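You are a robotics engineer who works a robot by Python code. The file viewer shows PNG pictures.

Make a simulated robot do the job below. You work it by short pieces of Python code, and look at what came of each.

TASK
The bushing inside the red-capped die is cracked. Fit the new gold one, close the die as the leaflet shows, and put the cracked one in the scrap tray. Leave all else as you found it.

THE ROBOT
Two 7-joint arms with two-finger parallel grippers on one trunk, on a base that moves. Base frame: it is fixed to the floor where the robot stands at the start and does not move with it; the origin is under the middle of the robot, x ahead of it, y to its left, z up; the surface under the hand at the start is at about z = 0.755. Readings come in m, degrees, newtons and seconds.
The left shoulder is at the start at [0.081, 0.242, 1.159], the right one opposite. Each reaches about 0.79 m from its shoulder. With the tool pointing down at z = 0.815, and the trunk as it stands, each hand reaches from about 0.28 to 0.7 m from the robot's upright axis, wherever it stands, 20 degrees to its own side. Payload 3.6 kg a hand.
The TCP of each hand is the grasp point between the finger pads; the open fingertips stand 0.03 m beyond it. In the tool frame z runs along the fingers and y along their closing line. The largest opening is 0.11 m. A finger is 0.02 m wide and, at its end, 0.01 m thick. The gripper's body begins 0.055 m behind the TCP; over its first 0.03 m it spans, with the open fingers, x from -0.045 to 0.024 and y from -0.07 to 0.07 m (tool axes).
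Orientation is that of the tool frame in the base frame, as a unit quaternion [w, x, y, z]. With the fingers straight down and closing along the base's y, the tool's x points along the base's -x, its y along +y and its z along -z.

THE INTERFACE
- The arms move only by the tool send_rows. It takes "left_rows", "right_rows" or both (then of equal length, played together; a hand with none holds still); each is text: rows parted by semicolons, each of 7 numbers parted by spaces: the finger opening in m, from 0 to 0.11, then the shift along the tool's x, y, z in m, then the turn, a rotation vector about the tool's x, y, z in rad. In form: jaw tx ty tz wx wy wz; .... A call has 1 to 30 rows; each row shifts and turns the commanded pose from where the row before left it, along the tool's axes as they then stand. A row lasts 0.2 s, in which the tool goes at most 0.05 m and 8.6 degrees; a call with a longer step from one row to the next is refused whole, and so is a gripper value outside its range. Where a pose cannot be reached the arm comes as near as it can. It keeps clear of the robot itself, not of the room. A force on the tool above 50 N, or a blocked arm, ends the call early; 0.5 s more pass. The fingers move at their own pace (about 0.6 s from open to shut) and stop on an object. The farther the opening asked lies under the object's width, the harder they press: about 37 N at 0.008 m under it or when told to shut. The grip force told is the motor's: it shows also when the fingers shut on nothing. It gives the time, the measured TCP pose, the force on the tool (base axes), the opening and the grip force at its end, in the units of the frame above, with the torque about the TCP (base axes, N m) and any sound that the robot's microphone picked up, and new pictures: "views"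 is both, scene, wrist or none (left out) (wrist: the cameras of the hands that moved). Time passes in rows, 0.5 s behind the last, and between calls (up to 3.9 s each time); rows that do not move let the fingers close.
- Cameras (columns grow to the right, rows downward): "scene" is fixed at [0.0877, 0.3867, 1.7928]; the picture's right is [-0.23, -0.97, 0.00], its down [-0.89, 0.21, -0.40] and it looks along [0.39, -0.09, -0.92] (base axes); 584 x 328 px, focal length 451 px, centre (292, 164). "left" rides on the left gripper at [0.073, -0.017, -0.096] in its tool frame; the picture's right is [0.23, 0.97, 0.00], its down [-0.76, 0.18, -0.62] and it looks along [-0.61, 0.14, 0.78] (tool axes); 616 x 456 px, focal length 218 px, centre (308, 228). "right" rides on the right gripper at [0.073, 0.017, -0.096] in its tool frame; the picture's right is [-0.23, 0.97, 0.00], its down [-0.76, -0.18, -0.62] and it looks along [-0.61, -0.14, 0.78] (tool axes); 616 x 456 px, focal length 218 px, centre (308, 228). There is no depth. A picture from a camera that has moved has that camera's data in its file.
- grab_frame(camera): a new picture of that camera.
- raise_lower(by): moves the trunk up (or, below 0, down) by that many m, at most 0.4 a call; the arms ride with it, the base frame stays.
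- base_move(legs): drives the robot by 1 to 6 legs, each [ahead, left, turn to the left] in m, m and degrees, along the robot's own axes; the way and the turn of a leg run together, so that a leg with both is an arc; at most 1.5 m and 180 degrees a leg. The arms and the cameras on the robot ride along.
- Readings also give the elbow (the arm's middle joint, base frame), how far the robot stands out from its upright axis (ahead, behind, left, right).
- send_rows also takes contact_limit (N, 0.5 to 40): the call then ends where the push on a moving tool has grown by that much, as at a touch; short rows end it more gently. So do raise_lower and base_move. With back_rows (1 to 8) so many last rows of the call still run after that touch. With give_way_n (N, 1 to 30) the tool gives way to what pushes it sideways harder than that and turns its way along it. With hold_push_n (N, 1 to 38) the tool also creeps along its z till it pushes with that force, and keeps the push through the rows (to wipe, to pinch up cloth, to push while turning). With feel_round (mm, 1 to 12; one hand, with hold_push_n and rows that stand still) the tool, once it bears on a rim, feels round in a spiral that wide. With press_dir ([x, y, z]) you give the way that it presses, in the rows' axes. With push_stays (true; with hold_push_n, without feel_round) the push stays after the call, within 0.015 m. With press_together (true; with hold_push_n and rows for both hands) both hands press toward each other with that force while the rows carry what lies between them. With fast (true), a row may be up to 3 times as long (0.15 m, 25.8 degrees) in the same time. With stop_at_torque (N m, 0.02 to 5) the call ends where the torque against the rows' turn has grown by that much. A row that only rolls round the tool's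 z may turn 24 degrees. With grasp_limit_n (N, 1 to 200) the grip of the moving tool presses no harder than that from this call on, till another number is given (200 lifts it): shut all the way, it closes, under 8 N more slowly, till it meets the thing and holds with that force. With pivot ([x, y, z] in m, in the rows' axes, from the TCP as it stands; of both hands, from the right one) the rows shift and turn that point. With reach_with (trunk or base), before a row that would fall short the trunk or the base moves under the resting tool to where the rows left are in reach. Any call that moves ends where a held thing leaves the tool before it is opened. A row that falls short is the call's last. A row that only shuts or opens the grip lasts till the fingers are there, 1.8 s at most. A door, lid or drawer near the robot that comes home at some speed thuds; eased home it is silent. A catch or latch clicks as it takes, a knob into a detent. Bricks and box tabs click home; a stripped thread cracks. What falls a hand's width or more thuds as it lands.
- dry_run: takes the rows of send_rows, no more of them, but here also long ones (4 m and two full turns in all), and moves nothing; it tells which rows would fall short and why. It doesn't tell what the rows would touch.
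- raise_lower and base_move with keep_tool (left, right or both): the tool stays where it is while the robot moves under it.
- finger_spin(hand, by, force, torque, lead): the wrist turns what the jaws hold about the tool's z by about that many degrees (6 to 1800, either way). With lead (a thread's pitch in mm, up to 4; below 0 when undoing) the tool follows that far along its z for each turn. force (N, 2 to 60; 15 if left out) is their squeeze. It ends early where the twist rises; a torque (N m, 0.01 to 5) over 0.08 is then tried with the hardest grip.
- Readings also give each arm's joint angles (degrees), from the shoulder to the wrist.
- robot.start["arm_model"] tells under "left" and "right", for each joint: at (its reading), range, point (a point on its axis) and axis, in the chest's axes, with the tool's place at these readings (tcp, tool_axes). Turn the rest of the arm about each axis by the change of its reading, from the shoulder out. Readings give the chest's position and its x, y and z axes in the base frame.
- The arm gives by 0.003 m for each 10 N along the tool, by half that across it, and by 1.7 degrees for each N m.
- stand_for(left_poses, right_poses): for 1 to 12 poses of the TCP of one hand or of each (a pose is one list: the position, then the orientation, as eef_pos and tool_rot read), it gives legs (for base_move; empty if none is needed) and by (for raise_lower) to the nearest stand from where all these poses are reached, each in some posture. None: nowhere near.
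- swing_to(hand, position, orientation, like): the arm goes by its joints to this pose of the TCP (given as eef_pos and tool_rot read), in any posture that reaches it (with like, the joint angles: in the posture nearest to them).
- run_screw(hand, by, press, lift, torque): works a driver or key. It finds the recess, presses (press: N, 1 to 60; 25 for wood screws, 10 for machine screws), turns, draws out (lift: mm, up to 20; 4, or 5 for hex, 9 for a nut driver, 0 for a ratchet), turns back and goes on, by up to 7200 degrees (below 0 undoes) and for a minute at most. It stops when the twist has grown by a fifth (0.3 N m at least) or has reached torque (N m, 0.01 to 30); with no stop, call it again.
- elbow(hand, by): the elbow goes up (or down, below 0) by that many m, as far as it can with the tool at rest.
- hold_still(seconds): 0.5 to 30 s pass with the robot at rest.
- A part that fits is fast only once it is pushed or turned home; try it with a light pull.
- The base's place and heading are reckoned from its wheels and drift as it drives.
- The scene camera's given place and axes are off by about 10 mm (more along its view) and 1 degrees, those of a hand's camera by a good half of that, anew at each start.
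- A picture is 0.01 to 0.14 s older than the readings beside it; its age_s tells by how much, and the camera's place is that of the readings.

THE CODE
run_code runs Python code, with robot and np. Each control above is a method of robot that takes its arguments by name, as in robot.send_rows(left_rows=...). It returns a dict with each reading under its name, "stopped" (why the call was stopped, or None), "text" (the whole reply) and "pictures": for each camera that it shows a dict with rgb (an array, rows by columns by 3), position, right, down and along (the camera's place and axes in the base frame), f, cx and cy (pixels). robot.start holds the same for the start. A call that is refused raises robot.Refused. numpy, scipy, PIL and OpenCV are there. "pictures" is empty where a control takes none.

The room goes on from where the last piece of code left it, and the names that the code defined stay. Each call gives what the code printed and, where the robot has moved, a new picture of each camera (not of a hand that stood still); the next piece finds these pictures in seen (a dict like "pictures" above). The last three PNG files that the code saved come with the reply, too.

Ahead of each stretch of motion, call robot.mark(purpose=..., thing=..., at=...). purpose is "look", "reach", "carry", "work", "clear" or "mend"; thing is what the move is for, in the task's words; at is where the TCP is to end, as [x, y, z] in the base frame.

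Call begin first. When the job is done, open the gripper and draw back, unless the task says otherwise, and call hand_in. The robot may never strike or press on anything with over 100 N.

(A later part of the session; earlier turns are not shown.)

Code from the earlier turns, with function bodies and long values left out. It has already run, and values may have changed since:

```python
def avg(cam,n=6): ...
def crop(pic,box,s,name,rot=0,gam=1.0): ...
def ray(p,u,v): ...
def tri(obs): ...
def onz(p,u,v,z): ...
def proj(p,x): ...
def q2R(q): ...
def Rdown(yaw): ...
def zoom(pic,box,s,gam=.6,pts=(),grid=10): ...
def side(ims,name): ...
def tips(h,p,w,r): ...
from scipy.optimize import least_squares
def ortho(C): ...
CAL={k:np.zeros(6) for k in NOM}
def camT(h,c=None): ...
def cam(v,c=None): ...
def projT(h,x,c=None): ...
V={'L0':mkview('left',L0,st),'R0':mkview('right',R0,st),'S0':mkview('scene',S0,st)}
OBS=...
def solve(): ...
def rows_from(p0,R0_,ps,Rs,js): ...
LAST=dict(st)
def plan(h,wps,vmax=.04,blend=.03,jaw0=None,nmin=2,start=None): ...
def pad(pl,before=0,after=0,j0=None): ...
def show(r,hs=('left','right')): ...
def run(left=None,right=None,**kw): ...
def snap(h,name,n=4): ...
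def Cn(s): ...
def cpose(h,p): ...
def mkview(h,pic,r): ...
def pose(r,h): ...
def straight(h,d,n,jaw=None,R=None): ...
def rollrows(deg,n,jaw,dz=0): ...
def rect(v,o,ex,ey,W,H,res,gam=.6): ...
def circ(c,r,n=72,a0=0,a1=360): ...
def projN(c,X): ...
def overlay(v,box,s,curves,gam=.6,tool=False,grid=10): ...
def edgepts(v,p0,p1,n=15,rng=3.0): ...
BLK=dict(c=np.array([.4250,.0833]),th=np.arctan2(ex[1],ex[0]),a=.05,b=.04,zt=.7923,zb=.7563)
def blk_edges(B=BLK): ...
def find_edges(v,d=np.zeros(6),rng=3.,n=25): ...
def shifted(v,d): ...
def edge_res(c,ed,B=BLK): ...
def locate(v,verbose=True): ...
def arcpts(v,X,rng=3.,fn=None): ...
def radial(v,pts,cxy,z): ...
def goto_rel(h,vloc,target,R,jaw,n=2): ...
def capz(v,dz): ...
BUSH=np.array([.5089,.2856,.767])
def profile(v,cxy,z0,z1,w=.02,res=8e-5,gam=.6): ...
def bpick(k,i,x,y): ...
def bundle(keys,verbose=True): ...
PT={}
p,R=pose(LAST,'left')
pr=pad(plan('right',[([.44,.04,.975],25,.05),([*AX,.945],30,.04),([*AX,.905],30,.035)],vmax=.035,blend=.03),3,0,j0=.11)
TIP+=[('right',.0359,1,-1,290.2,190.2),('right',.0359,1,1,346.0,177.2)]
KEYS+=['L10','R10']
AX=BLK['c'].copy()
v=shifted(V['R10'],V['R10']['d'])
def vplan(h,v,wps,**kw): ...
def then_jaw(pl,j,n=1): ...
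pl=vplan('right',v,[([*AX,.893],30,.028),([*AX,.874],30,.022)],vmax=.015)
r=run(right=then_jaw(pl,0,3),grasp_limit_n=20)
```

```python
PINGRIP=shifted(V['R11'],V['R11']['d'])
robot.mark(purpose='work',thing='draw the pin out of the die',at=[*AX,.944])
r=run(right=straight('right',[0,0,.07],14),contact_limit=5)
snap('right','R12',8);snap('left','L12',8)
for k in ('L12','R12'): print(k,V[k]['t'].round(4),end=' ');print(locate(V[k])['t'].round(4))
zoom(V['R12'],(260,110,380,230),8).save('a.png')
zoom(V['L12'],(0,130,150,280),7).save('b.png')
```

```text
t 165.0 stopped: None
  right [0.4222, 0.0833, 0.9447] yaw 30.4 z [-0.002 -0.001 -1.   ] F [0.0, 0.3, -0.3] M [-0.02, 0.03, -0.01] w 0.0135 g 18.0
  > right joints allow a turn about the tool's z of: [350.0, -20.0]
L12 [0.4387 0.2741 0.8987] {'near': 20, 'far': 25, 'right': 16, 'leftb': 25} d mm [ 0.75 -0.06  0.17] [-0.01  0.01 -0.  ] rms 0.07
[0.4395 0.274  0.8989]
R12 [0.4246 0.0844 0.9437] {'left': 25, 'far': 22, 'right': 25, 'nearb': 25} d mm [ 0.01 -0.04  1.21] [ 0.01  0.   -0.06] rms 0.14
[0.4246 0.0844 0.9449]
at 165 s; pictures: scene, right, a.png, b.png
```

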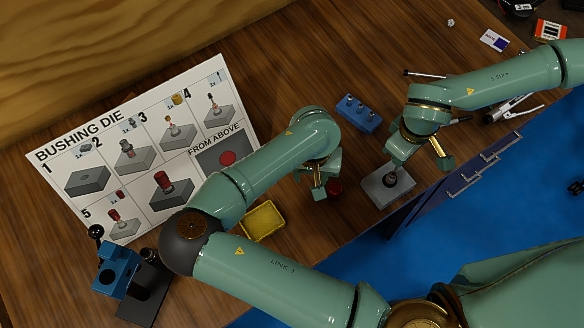

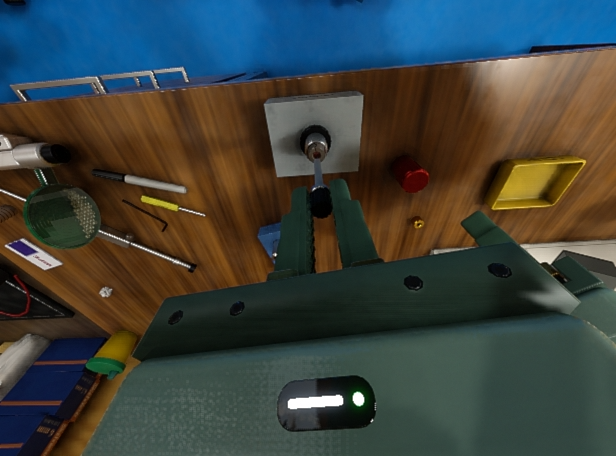

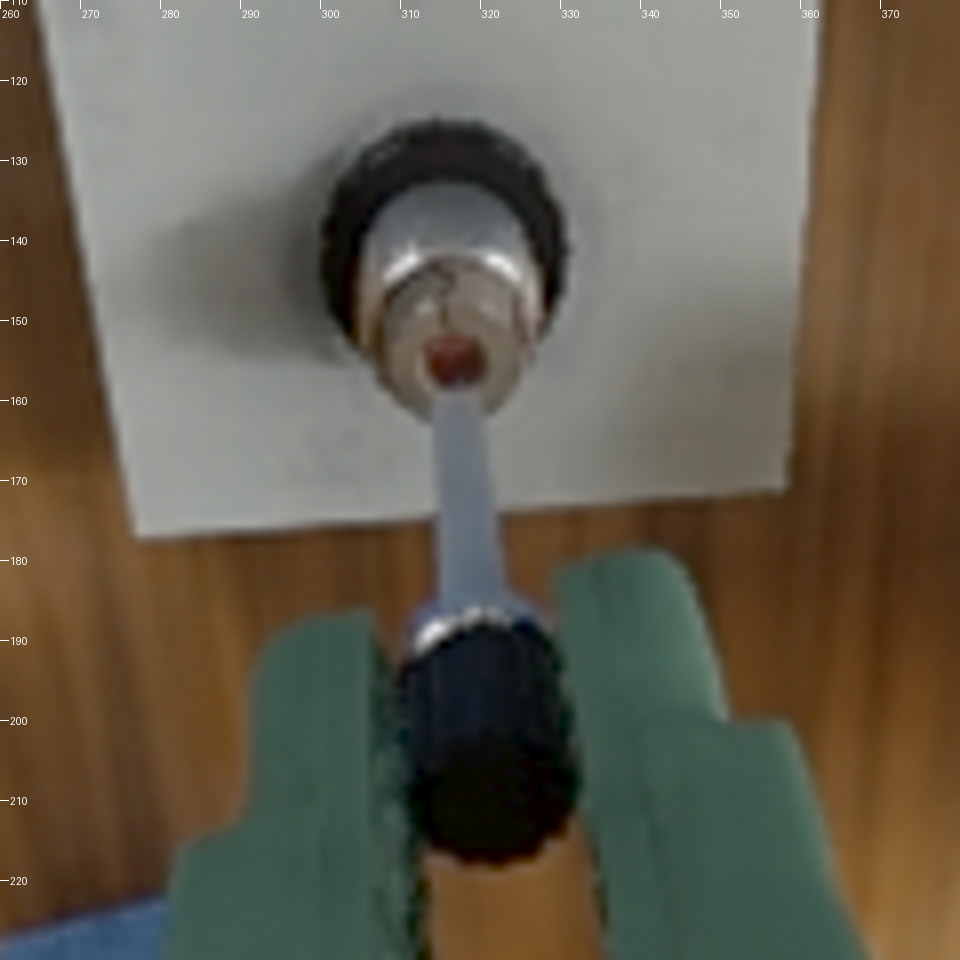

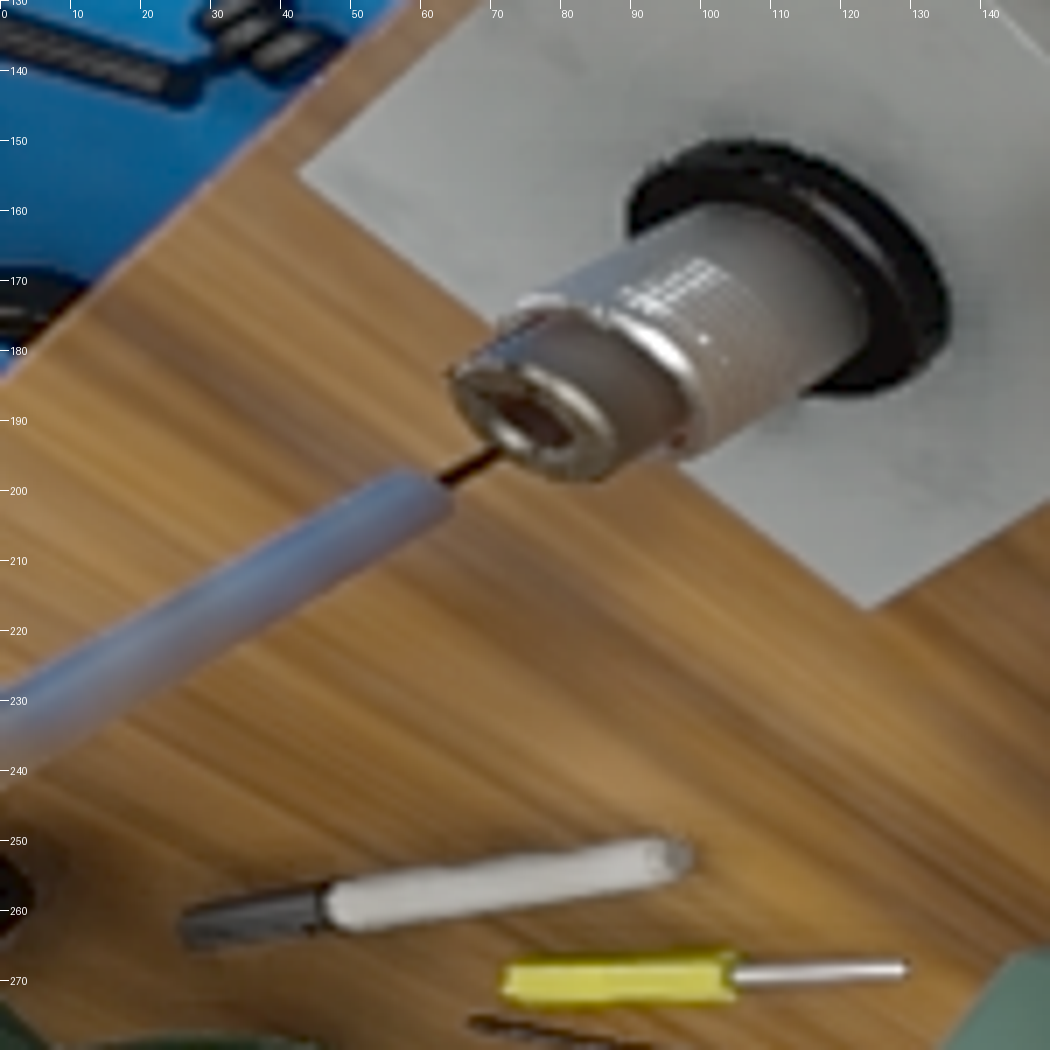

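```python
vl=shifted(V['L12'],V['L12']['d']);vr=shifted(V['R12'],V['R12']['d'])
side([profile(vl,AX,.815,.895,w=.015,res=8e-5),profile(vr,AX,.80,.88,w=.015,res=8e-5)],'a.png')
overlay(vl,(45,170,105,215),18,[circ([*AX,.8385],.008,36),circ([*AX,.8385],.0035,18),np.array([[*AX,z] for z in np.arange(.84,.87,.002)])]).save('b.png')
```

```text
at 165 s; pictures: a.png, b.png
```

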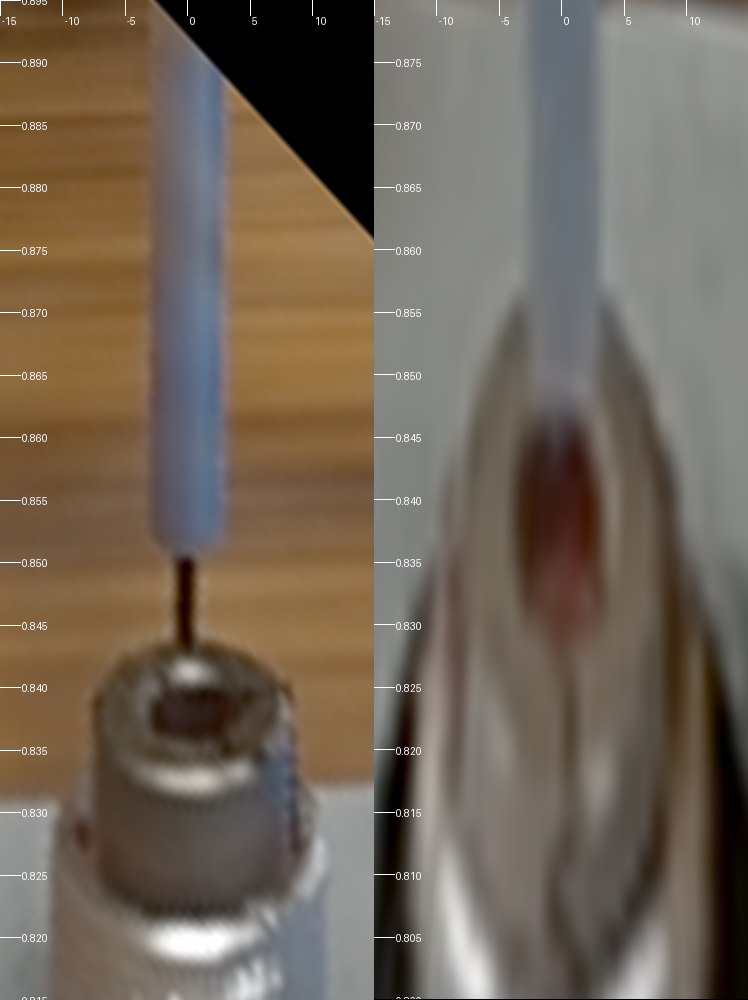

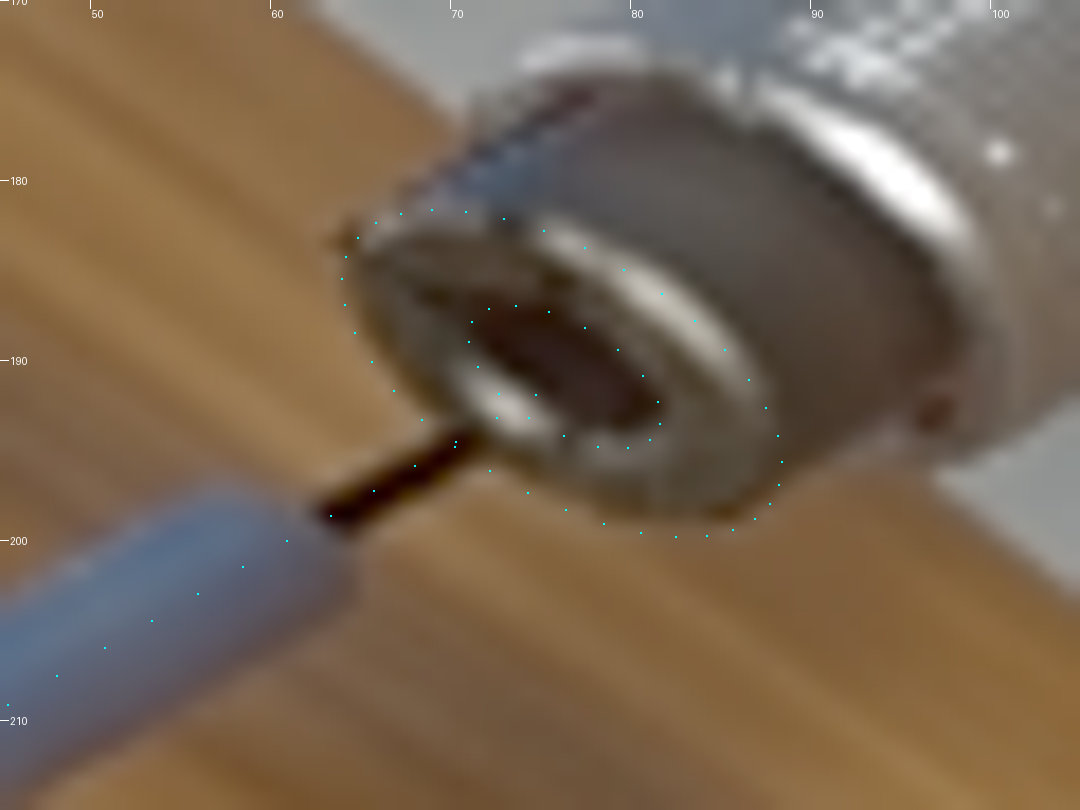

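```python
PINOUT=vr
p,R=pose(LAST,'right')
pr=plan('right',[(p+[0,0,.035],R,0),([.44,-.115,.985],R,0)],vmax=.035,blend=.02)
pl=pad(vplan('left',vl,[([*AX,.912],-20,.036),([*AX,.882],-20,.034)],vmax=.03,blend=.025),2,0,j0=.045)
print(len(pl[2]),len(pr[2]))
robot.mark(purpose='reach',thing='cracked bushing (right hand holds the pin aside)',at=[*AX,.8595])
r=run(left=pl,right=pr)
snap('left','L13',8);snap('right','R13',6)
for k in ('L13','R13'): print(k,V[k]['t'].round(4),end=' ');print(locate(V[k])['t'].round(4))
v=shifted(V['L13'],V['L13']['d'])
overlay(v,(270,135,370,225),10,[circ([*AX,.838],.008,24),circ([*AX,.8275],.011,36)]).save('a.png')
```

```text
12 9
t 168.1 stopped: None
  left [0.4246, 0.084, 0.8813] yaw -19.8 z [-0.002  0.002 -1.   ] F [-1.4, -0.2, -0.3] M [-0.03, 0.03, -0.03] w 0.035 g 0.0
  right [0.4379, -0.1151, 0.9844] yaw 30.4 z [-0.002 -0.001 -1.   ] F [-0.6, 0.0, -0.7] M [-0.02, 0.04, 0.0] w 0.0135 g 17.7
  > left joints allow a turn about the tool's z of: [270.0, -100.0]
  > right joints allow a turn about the tool's z of: [360.0, -10.0]
L13 [0.4241 0.083  0.8818] {'left': 25, 'far': 13, 'right': 16, 'nearb': 25} d mm [-0.69  0.88  0.53] [ 0.03  0.02 -0.05] rms 0.13
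[0.4234 0.0838 0.8823]
R13 [ 0.4398 -0.1156  0.984 ] {'left': 18, 'far': 5, 'nearb': 18, 'rightb': 25} d mm [1.34 0.36 1.02] [ 0.03  0.   -0.09] rms 0.3
[ 0.4411 -0.1152  0.985 ]
at 168 s; pictures: scene, right, left, a.png
```

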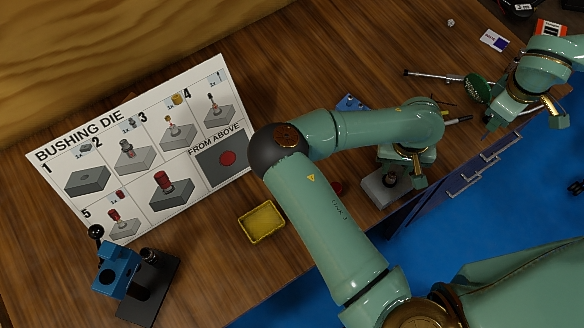

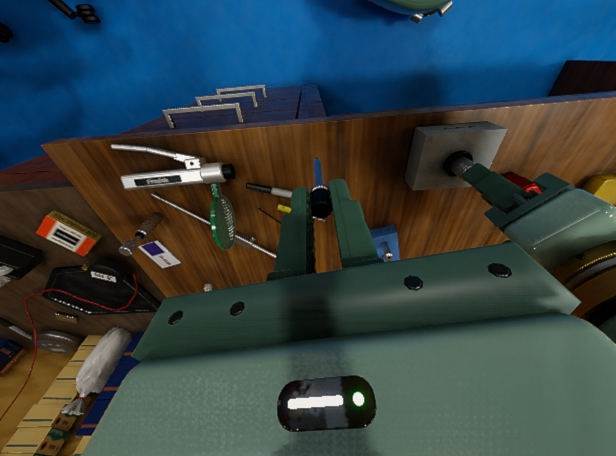

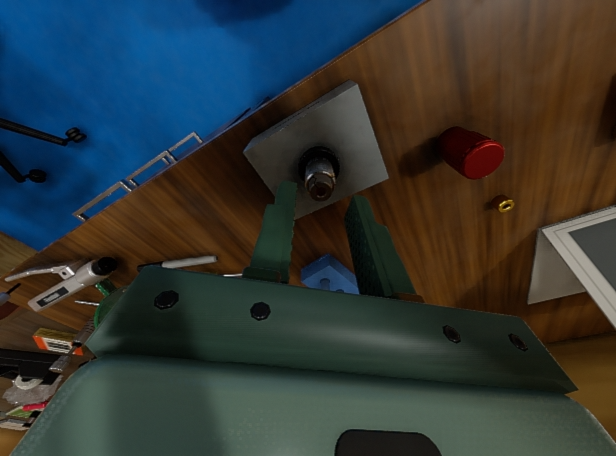

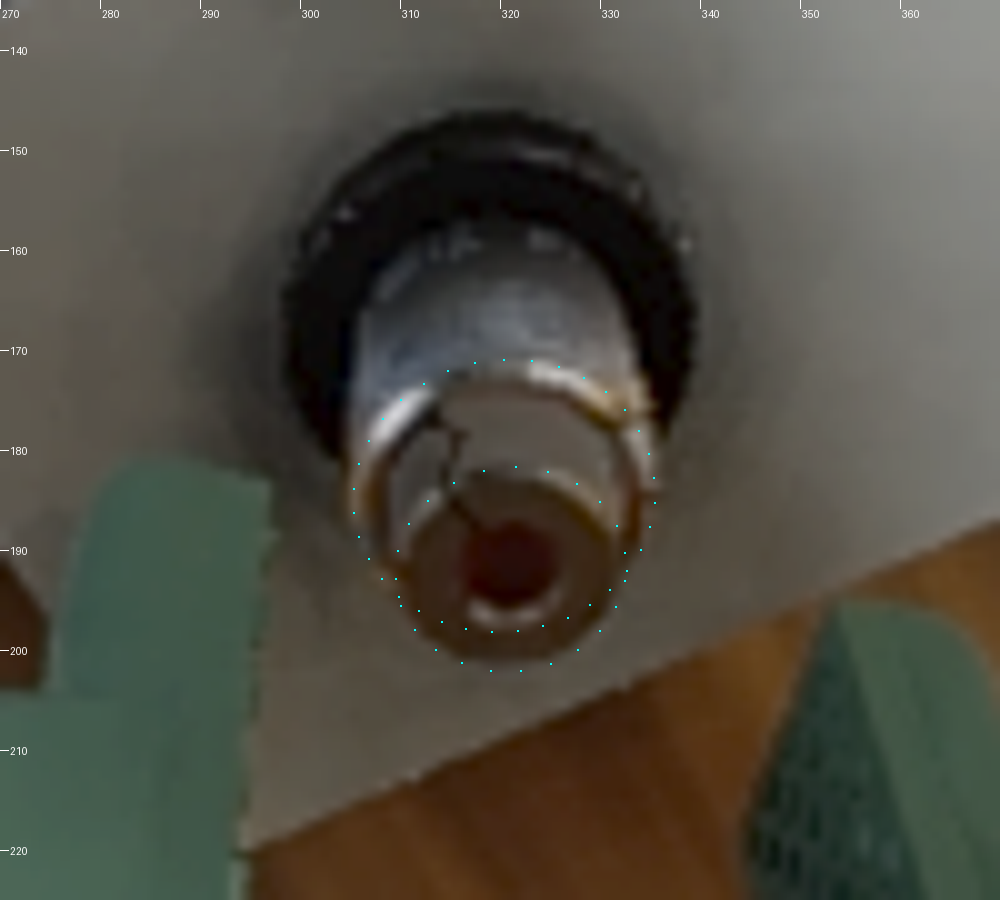

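```python
pl=vplan('left',v,[([*AX,.872],-20,.03),([*AX,.860],-20,.025)],vmax=.012)
r=run(left=then_jaw(pl,0,3),grasp_limit_n=15)
snap('left','L14',8);snap('right','R14',6)
for k in ('L14',): print(k,V[k]['t'].round(4),end=' ');print(locate(V[k])['t'].round(4))
v=shifted(V['L14'],V['L14']['d'])
overlay(v,(270,140,370,230),10,[circ([*AX,.838],.008,24),circ([*AX,.8275],.011,36)]).save('a.png')
zoom(V['R14'],(430,135,510,205),12).save('b.png')
c0=cam(shifted(V['L0'],V['L0']['d']));c1=cam(shifted(V['L10'],V['L10']['d']))
TR=[tri([(c0,*a),(c1,*b)]) for a,b in zip([(381,71),(458,63),(447,122),(380,130)],[(391,75),(525,1),(522,97),(414,148)])];print(TR)
zoom(V['L8'],(510,30,616,190),6).rotate(180).save('c.png')
```

```text
t 170.4 stopped: None
  left [0.4248, 0.0831, 0.8591] yaw -20.0 z [-0.003 -0.004 -1.   ] F [-1.5, -3.0, 0.0] M [-0.08, 0.01, -0.02] w 0.0217 g 13.1
  > left joints allow a turn about the tool's z of: [270.0, -100.0]
L14 [0.4247 0.083  0.8605] {'left': 25, 'far': 10, 'right': 19, 'nearb': 25} d mm [-0.55  0.81 -0.32] [ 0.03  0.02 -0.  ] rms 0.14
[0.4242 0.0838 0.8602]
[(array([0.3845, 0.3303, 0.7986]), array([0.001, 0.001])), (array([0.3562, 0.4274, 0.7699]), array([0., 0.])), (array([0.4207, 0.4624, 0.7579]), array([0.0001, 0.0001])), (array([0.4495, 0.3654, 0.7734]), array([0.0014, 0.0014]))]
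at 170 s; pictures: scene, left, a.png, b.png, c.png
```

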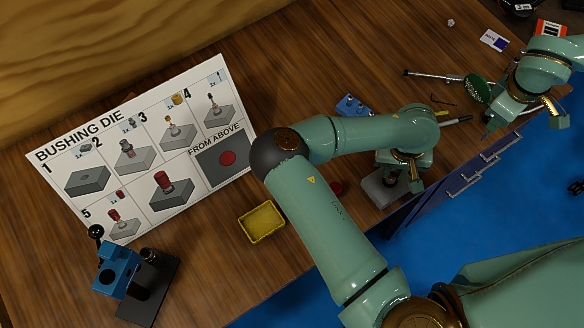

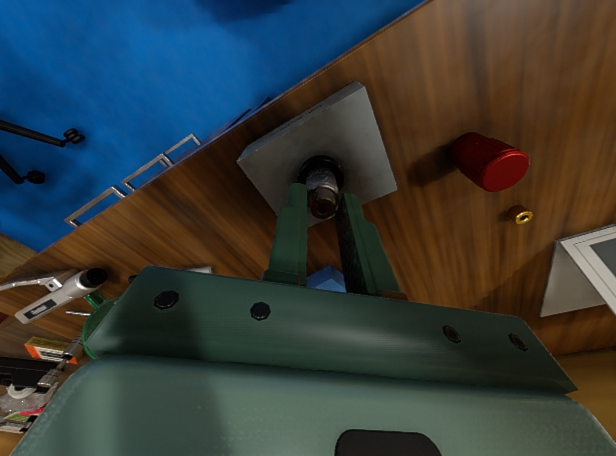

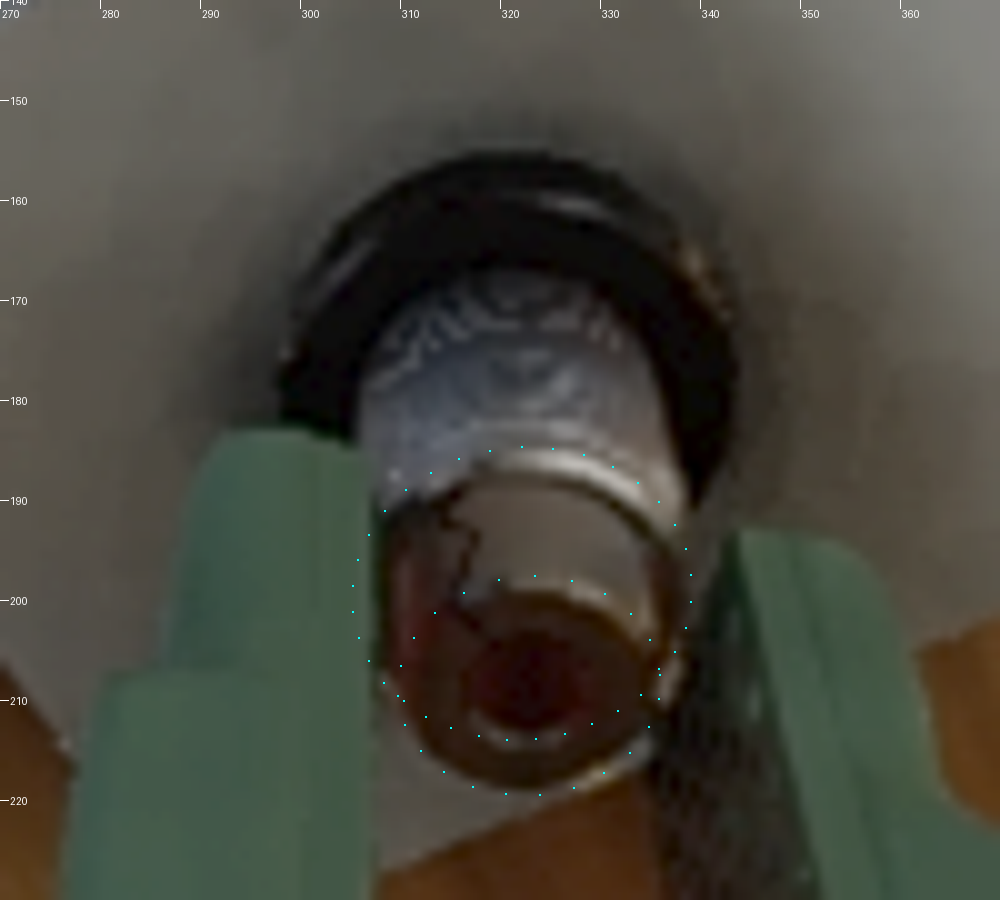

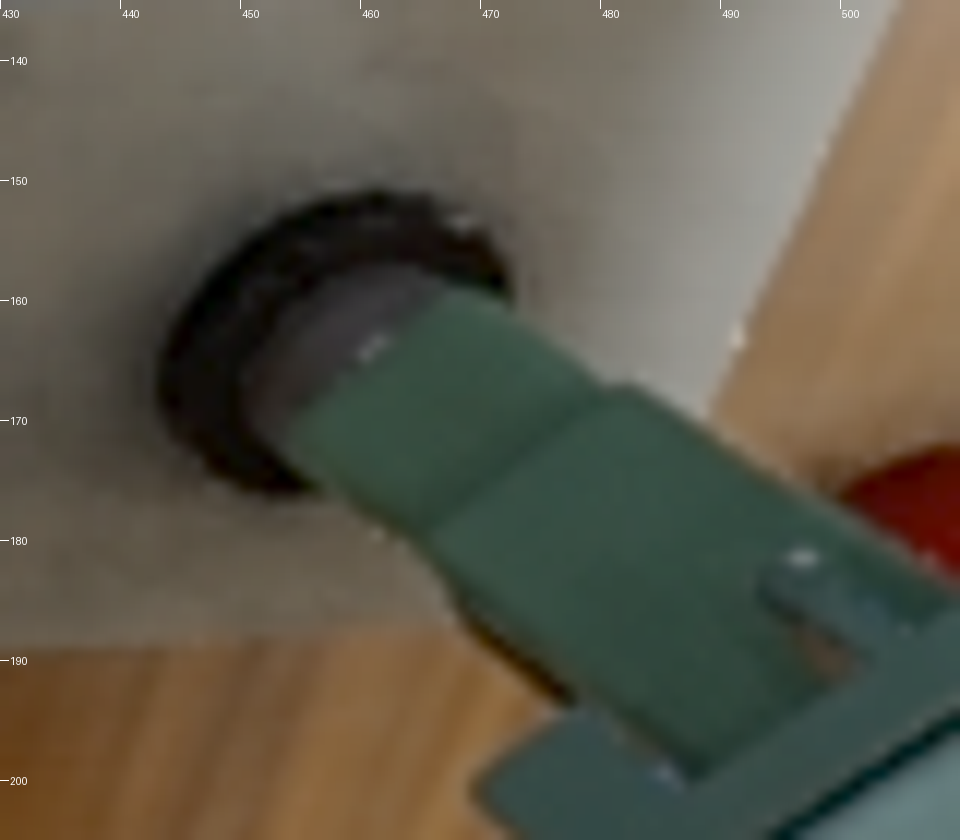

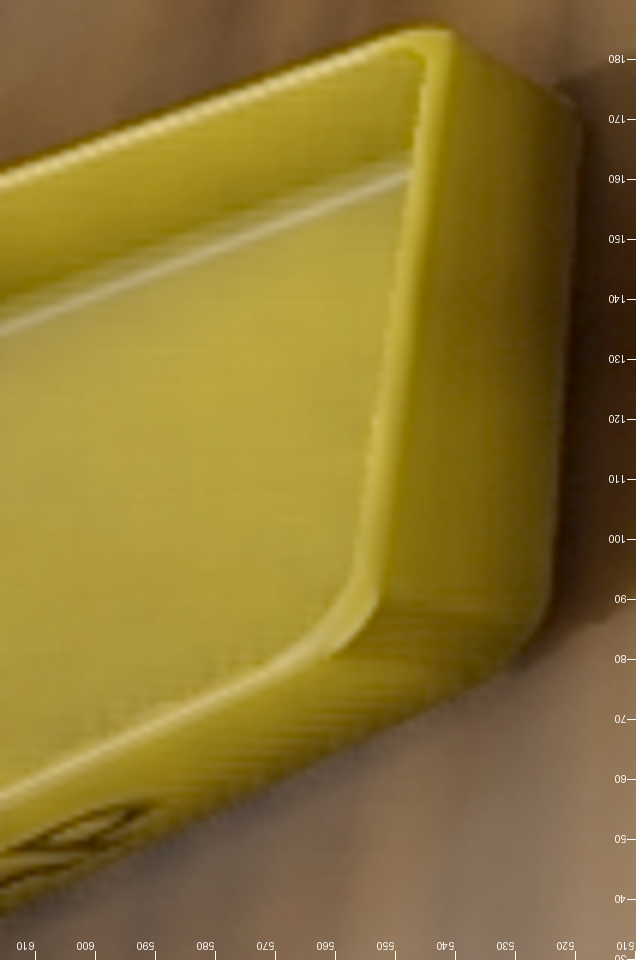

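```python
def tipbox(v,w,z=.03):
    out=[]
    for sy in (-1,1):
        for a in np.linspace(-.0098,.0098,11): out.append([a,sy*w/2,z])
        for zz in np.linspace(z,z-.02,11): out+= [[.0098,sy*w/2,zz],[-.0098,sy*w/2,zz]]
    return v['t']+np.array(out)@v['R'].T
vL14=shifted(V['L14'],V['L14']['d']);vR11=shifted(V['R11'],V['R11']['d']);vL11=shifted(V['L11'],V['L11']['d']);vR14=locate(V['R14'])
overlay(vL11,(45,160,115,220),15,[tipbox(vR11,.0135),circ([*AX,.8275],.011,48)]).save('a.png')
overlay(vL14,(290,170,360,230),15,[tipbox(vL14,.0217),circ([*AX,.8275],.011,48)],gam=.5).save('b.png')
overlay(vR14,(435,145,495,195),18,[tipbox(vL14,.0217),circ([*AX,.8275],.011,48)],gam=.5).save('c.png')
o,C=camT('left')
for u,w in [(306.8,185.3),(343.6,192.8),(301.2,183.6),(349.6,193.7),(297.2,183.2),(353.6,194.8),(276.8,179.0),(371.6,198.0),(234.6,170.2),(408.0,205.4)]:
    d=C@np.array([(u-308)/217.6,(w-228)/217.6,1]);print((o+d*(.0098-o[0])/d[0]).round(4))
```

```text
{'left': 18, 'far': 2, 'nearb': 18, 'rightb': 25} d mm [1.34 0.21 1.3 ] [ 0.02  0.   -0.05] rms 0.34
[ 0.0098 -0.0119  0.0294]
[0.0098 0.0113 0.0293]
[ 0.0098 -0.0153  0.0302]
[0.0098 0.0153 0.0297]
[ 0.0098 -0.0178  0.0296]
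[0.0098 0.0178 0.0293]
[ 0.0098 -0.0301  0.0297]
[0.0098 0.0299 0.0299]
[ 0.0098 -0.0547  0.0301]
[0.0098 0.0549 0.0299]
at 170 s; pictures: a.png, b.png, c.png
```

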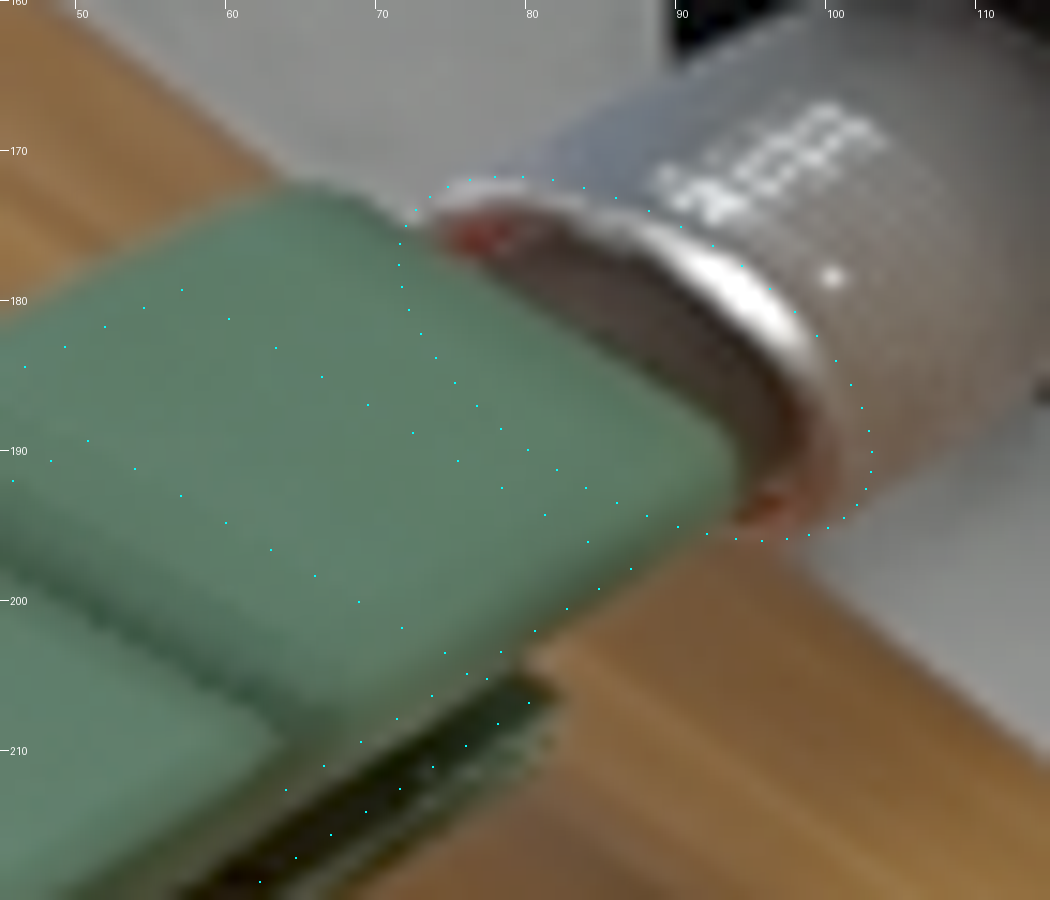

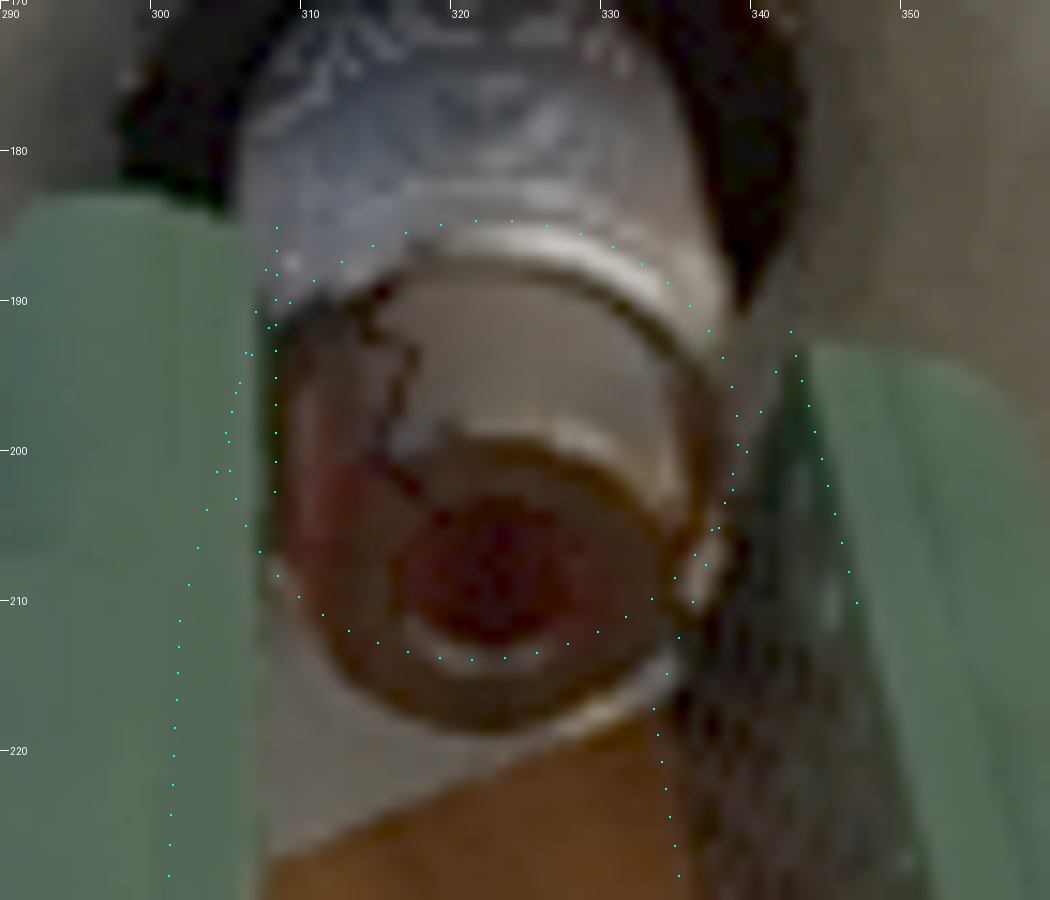

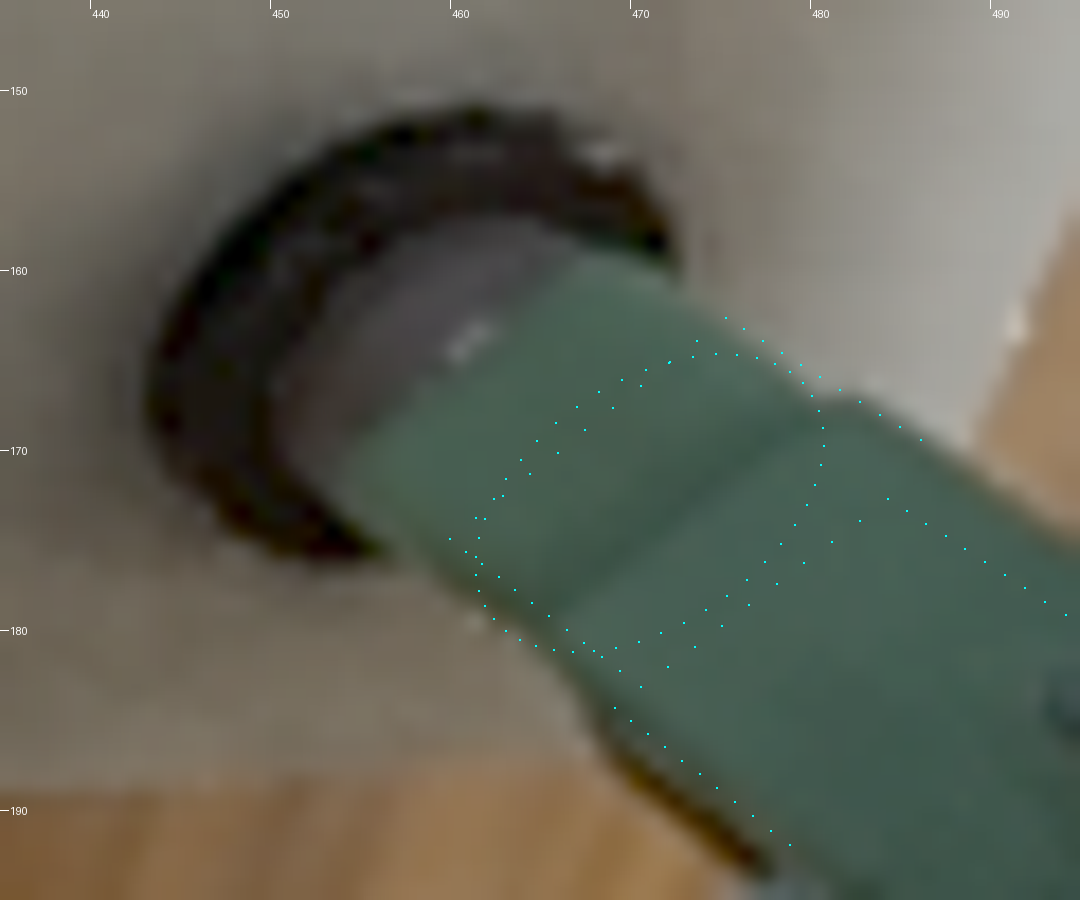

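```python
TIP+=[('left',.035,1,-1,297.2,183.2),('left',.035,1,1,353.6,194.8),('left',.0217,1,-1,306.8,185.3),('left',.0217,1,1,343.6,192.8),('right',.0135,1,-1,306.6,186.6),('right',.0135,1,1,329.0,180.8)]
def bundle(keys,verbose=True):
    names=list(OBS);nk=len(keys)
    x0=np.concatenate([CAL['left'],CAL['right'],CAL['scene'],[.03,.01],[*BLK['c'],BLK['th'],BLK['zt'],BLK['zb'],BLK['a'],BLK['b']],np.zeros(6*nk)]+[tri([(cam(V[a]),u,v) for a,u,v in OBS[n]])[0] for n in names]+[[.001]])
    def unpack(x):
        B=dict(c=x[20:22],th=x[22],zt=x[23],zb=x[24],a=x[25],b=x[26]);return B,x[27:27+6*nk].reshape(-1,6),x[27+6*nk:-1].reshape(-1,3)
    def f(x):
        c={'left':x[:6],'right':x[6:12],'scene':x[12:18]};r=[];B,D,X=unpack(x)
        for h in c:
            k=1.0 if h=='scene' else .6
            r+=list(c[h][:3]/(.01*k))+list(c[h][3:]/(np.radians(1)*k))
        r+=[(x[18]-.03)/.0002,(x[19]-.01)/.0005,(B['a']-.05)/.001,(B['b']-.04)/.001]
        for h,w,sx,sy,u,v in TIP: r+=list((projT(h,[sx*x[19],sy*(w+x[-1])/2,x[18]],c[h])-[u,v])/.35)
        cs={'S0':cam(V['S0'],c['scene'])}
        for k,d in zip(keys,D):
            cs[k]=cam(shifted(V[k],d),c[V[k]['h']]);r+=list(d[:3]/.0008)+list(d[3:]/.0012)
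            if 'ed' in V[k]: r+=list(edge_res(cs[k],V[k]['ed'],B)/.5)
        for i,n in enumerate(names):
            for a,u,v in OBS[n]: r+=list((proj(cs[a],X[i])-[u,v])/.4)
        return np.array(r)
    s=least_squares(f,x0,x_scale=.001,loss='soft_l1',f_scale=2);x=s.x;B,D,X=unpack(x)
    CAL.update(left=x[:6],right=x[6:12],scene=x[12:18]);BLK.update(B)
    sd=np.sqrt(np.diag(np.linalg.inv(s.jac.T@s.jac)))
    print('cost',s.cost,len(s.fun),len(x),'tip',x[18:20],'gap',x[-1]);print({k:np.round(v,4) for k,v in B.items()})
    for i,h in enumerate(CAL):print(h,(CAL[h][:3]*1e3).round(1),np.degrees(CAL[h][3:]).round(2),'sd',(sd[6*i:6*i+3]*1e3).round(1),np.degrees(sd[6*i+3:6*i+6]).round(2))
    for k,d in zip(keys,D):
        V[k]['d']=d
        if verbose:print(k,(d[:3]*1e3).round(1),np.degrees(d[3:]).round(2),(V[k]['t']+d[:3]).round(4))
    PT.update({n:X[i] for i,n in enumerate(names)});print({n:X[i].round(4) for i,n in enumerate(names)})
    print('tip res',(s.fun[22:22+2*len(TIP)]*.35).round(1))
KEYS+=['R11','R12','L12','L13','L14'];bundle(KEYS)
loc=lambda k:shifted(V[k],V[k]['d'])
vR11=loc('R11');vL11=locate(V['L11'])
for z in (.03,.032):print(z,proj(cam(vL11),vR11['t']+vR11['R']@[-.0098,-.0073,z]),proj(cam(vL11),vR11['t']+vR11['R']@[-.0098,.0073,z]))
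```

```text
cost 73.02809156504641 1550 145 tip [0.02999809 0.00987984] gap 0.001605195372271066
{'c': array([0.4232, 0.084 ]), 'th': np.float64(1.9348), 'zt': np.float64(0.7941), 'zb': np.float64(0.7578), 'a': np.float64(0.0501), 'b': np.float64(0.04)}
left [-2.  -7.4  4.9] [-0.04 -0.54  0.34] sd [0.3 0.2 0.4] [0.09 0.09 0.07]
right [ 1.7 -8.3 -4.2] [ 0.29 -0.2   0.65] sd [0.4 0.3 0.5] [0.15 0.11 0.08]
scene [ 4.3 -1.1 -5.6] [-0.01 -0.54 -0.06] sd [8.5 8.4 7.5] [0.47 0.45 0.34]
L0 [ 0.1 -0.   0.2] [-0.    0.01  0.02] [0.458  0.2682 1.0223]
L1 [-0.3  0.2 -0.6] [-0.01 -0.01  0.03] [0.4226 0.0848 0.9154]
L2 [-0.1  0.6 -0.4] [-0.01  0.    0.  ] [0.4243 0.0834 0.8695]
L4 [-0.3  0.8 -0.8] [-0.    0.01 -0.02] [0.4246 0.0837 0.87  ]
L5 [ 0.1 -0.2 -0.1] [-0.01  0.01 -0.01] [0.422  0.0841 0.8728]
L6 [0.6 0.2 0.1] [ 0.   -0.01  0.02] [0.423  0.0839 0.8775]
L7 [0.4 0.1 0.1] [ 0.   -0.01  0.01] [0.4227 0.0851 0.8836]
L8 [-0.5 -0.8 -0.9] [-0.01  0.   -0.04] [0.4311 0.2126 0.8229]
L9 [ 0.1 -0.2  0.2] [ 0.02 -0.01  0.01] [0.4315 0.2138 0.8079]
R0 [1.2 0.2 0.5] [ 0.02 -0.03  0.01] [ 0.4778 -0.1014  1.031 ]
R8 [-0.8 -0.2 -0.3] [-0.01  0.02  0.01] [ 0.4775 -0.1012  1.0315]
L10 [ 0.6 -0.3  0.2] [-0.02 -0.01  0.01] [0.4394 0.2738 0.8989]
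R10 [-0.5 -0.8  0.6] [-0.01  0.01 -0.02] [0.4227 0.0848 0.9055]
R11 [ 0.  -1.3  0.2] [-0.01 -0.    0.  ] [0.4235 0.0843 0.8739]
R12 [-0.1  0.3  0.9] [ 0.01  0.   -0.01] [0.4245 0.0847 0.9446]
L12 [ 0.7 -0.3  0.1] [-0.01 -0.01  0.01] [0.4394 0.2738 0.8988]
L13 [-0.5  0.7  0.4] [ 0.01  0.01 -0.02] [0.4235 0.0837 0.8822]
L14 [-0.4  0.7 -0.4] [0.01 0.01 0.  ] [0.4243 0.0837 0.8601]
{'bush': array([0.5065, 0.2863, 0.7691]), 'blue': array([0.5671, 0.0851, 0.7572]), 'blueT': array([0.5975, 0.0421, 0.7775])}
tip res [-0.4  0.2  0.3 -0.5 -0.2  0.1 -0.   0.5  0.3  0.4  0.2 -0.  -0.   0.1
 -0.4  0.2 -0.4 -0.1  0.6  0.3  0.1  0.   0.   0.3 -0.1  0.   0.  -0.5
  0.1 -0.  -0.4 -0.1  0.  -0.2  0.6 -0.1 -0.  -0.3 -0.1 -0.5 -0.   0.2]
{'near': 25, 'far': 25, 'right': 13, 'leftb': 25} d mm [ 0.9  -0.32  0.15] [-0.01  0.01 -0.04] rms 0.06
0.03 [ 83.69839574 206.90898482] [ 91.06995042 197.30272556]
0.032 [ 85.70050343 205.56021001] [ 93.07058195 195.99736605]
at 170 s; pictures: none, as the robot has not moved
```

```python
AX=BLK['c'].copy();DZ=BLK['zt']-.7924
robot.mark(purpose='mend',thing='grip the cracked bushing above the rim',at=[*AX,.8632])
v=loc('L14');t=v['t']+[.0002,.0004,0];R=Rdown(-20)
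tg=np.array([*AX,.8632])
pl=(t,v['R'],[t,tg,tg,tg,tg],[v['R'],R,R,R,R],[.026,.026,0,0,0])
r=run(left=pl,grasp_limit_n=15)
snap('left','L15',8)
v=locate(V['L15']);print(v['t'].round(4))
overlay(v,(290,165,360,230),15,[circ([*AX,.8397],.008,24),circ([*AX,.8293],.011,36)],gam=.5).save('a.png')
```

```text
t 172.7 stopped: None
  left [0.4237, 0.0831, 0.8627] yaw -20.0 z [-0.001  0.006 -1.   ] F [-0.5, -1.1, 0.5] M [-0.01, -0.02, 0.02] w 0.0149 g 13.5
  > left joints allow a turn about the tool's z of: [270.0, -100.0]
{'left': 25, 'far': 10, 'right': 22, 'nearb': 25} d mm [-0.46 -0.31 -1.05] [-0.02  0.01  0.02] rms 0.12
[0.4237 0.0841 0.8635]
at 173 s; pictures: scene, left, a.png
```

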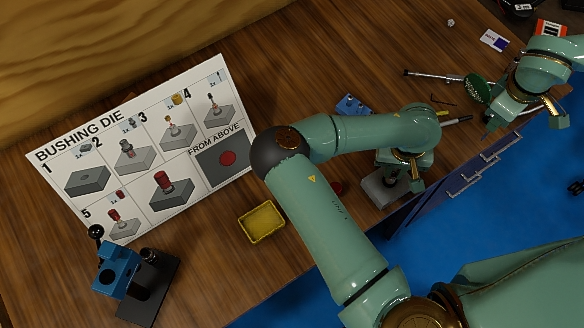

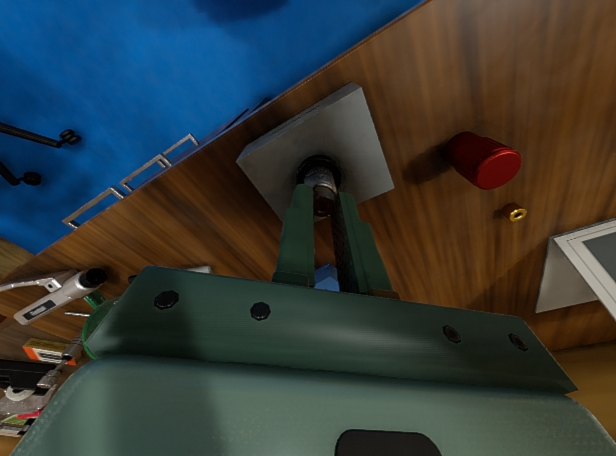

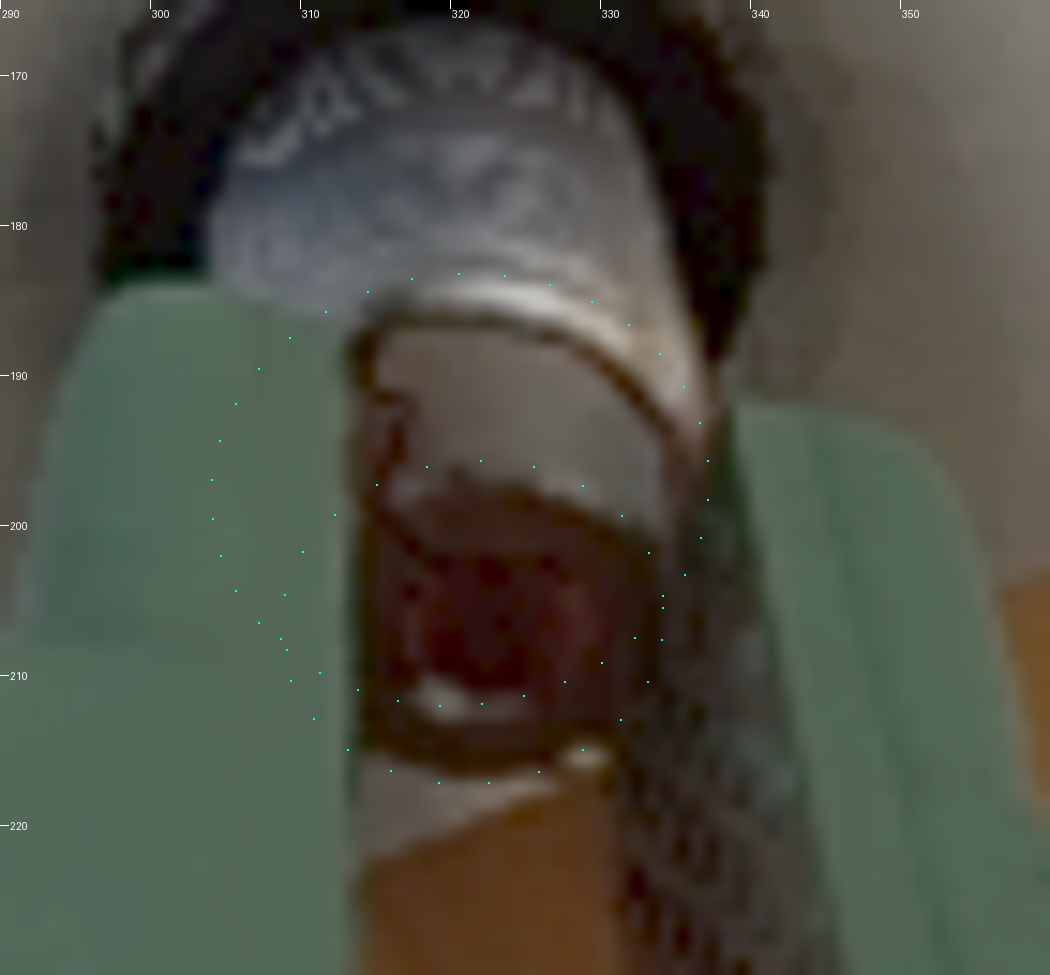

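```python
OLDGRIP=v
c1=cam(locate(V['L10']));q=np.array([onz(c1,*b,.78) for b in [(391,75),(525,1),(522,97),(414,148)]]);print(q.round(3));TRAY=q.mean(0)[:2];print(TRAY)
robot.mark(purpose='carry',thing='cracked bushing to the scrap tray',at=[*TRAY,.798])
p,R=v['t'],v['R']
pl=vplan('left',v,[(p+[0,0,.035],R,0),([*TRAY,.885],0,0),([*TRAY,.822],0,0)],vmax=.04,blend=.02)
# gentle first 8 mm
p0,R0_,ps,Rs,js=vplan('left',dict(t=p+[0,0,.006],R=R),[(p+[0,0,.04],R,0),([*TRAY,.885],0,0),([*TRAY,.822],0,0)],vmax=.04,blend=.022)
pl=(p,R,[p+[0,0,.002],p+[0,0,.006]]+ps,[R,R]+Rs,[0,0]+js)
r=run(left=pl)
snap('left','L16',6);snap('right','R16',8)
zoom(V['L16'],(200,70,450,290),4.5,grid=20).save('a.png')
zoom(V['R16'],(435,140,505,195),16).save('b.png')
```

```text
{'near': 25, 'far': 25, 'right': 17, 'leftb': 25} d mm [ 0.68 -0.3   0.08] [-0.02  0.01 -0.01] rms 0.14
[[0.385 0.337 0.78 ]
 [0.355 0.421 0.78 ]
 [0.414 0.446 0.78 ]
 [0.446 0.365 0.78 ]]
[0.40017312 0.39228475]
t 176.1 stopped: None
  left [0.3998, 0.3935, 0.8189] yaw -0.1 z [-0.    -0.002 -1.   ] F [0.0, -0.4, -0.3] M [0.0, 0.02, 0.0] w 0.0149 g 13.2
  > left joints allow a turn about the tool's z of: [230.0, -110.0]
at 176 s; pictures: scene, left, a.png, b.png
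```

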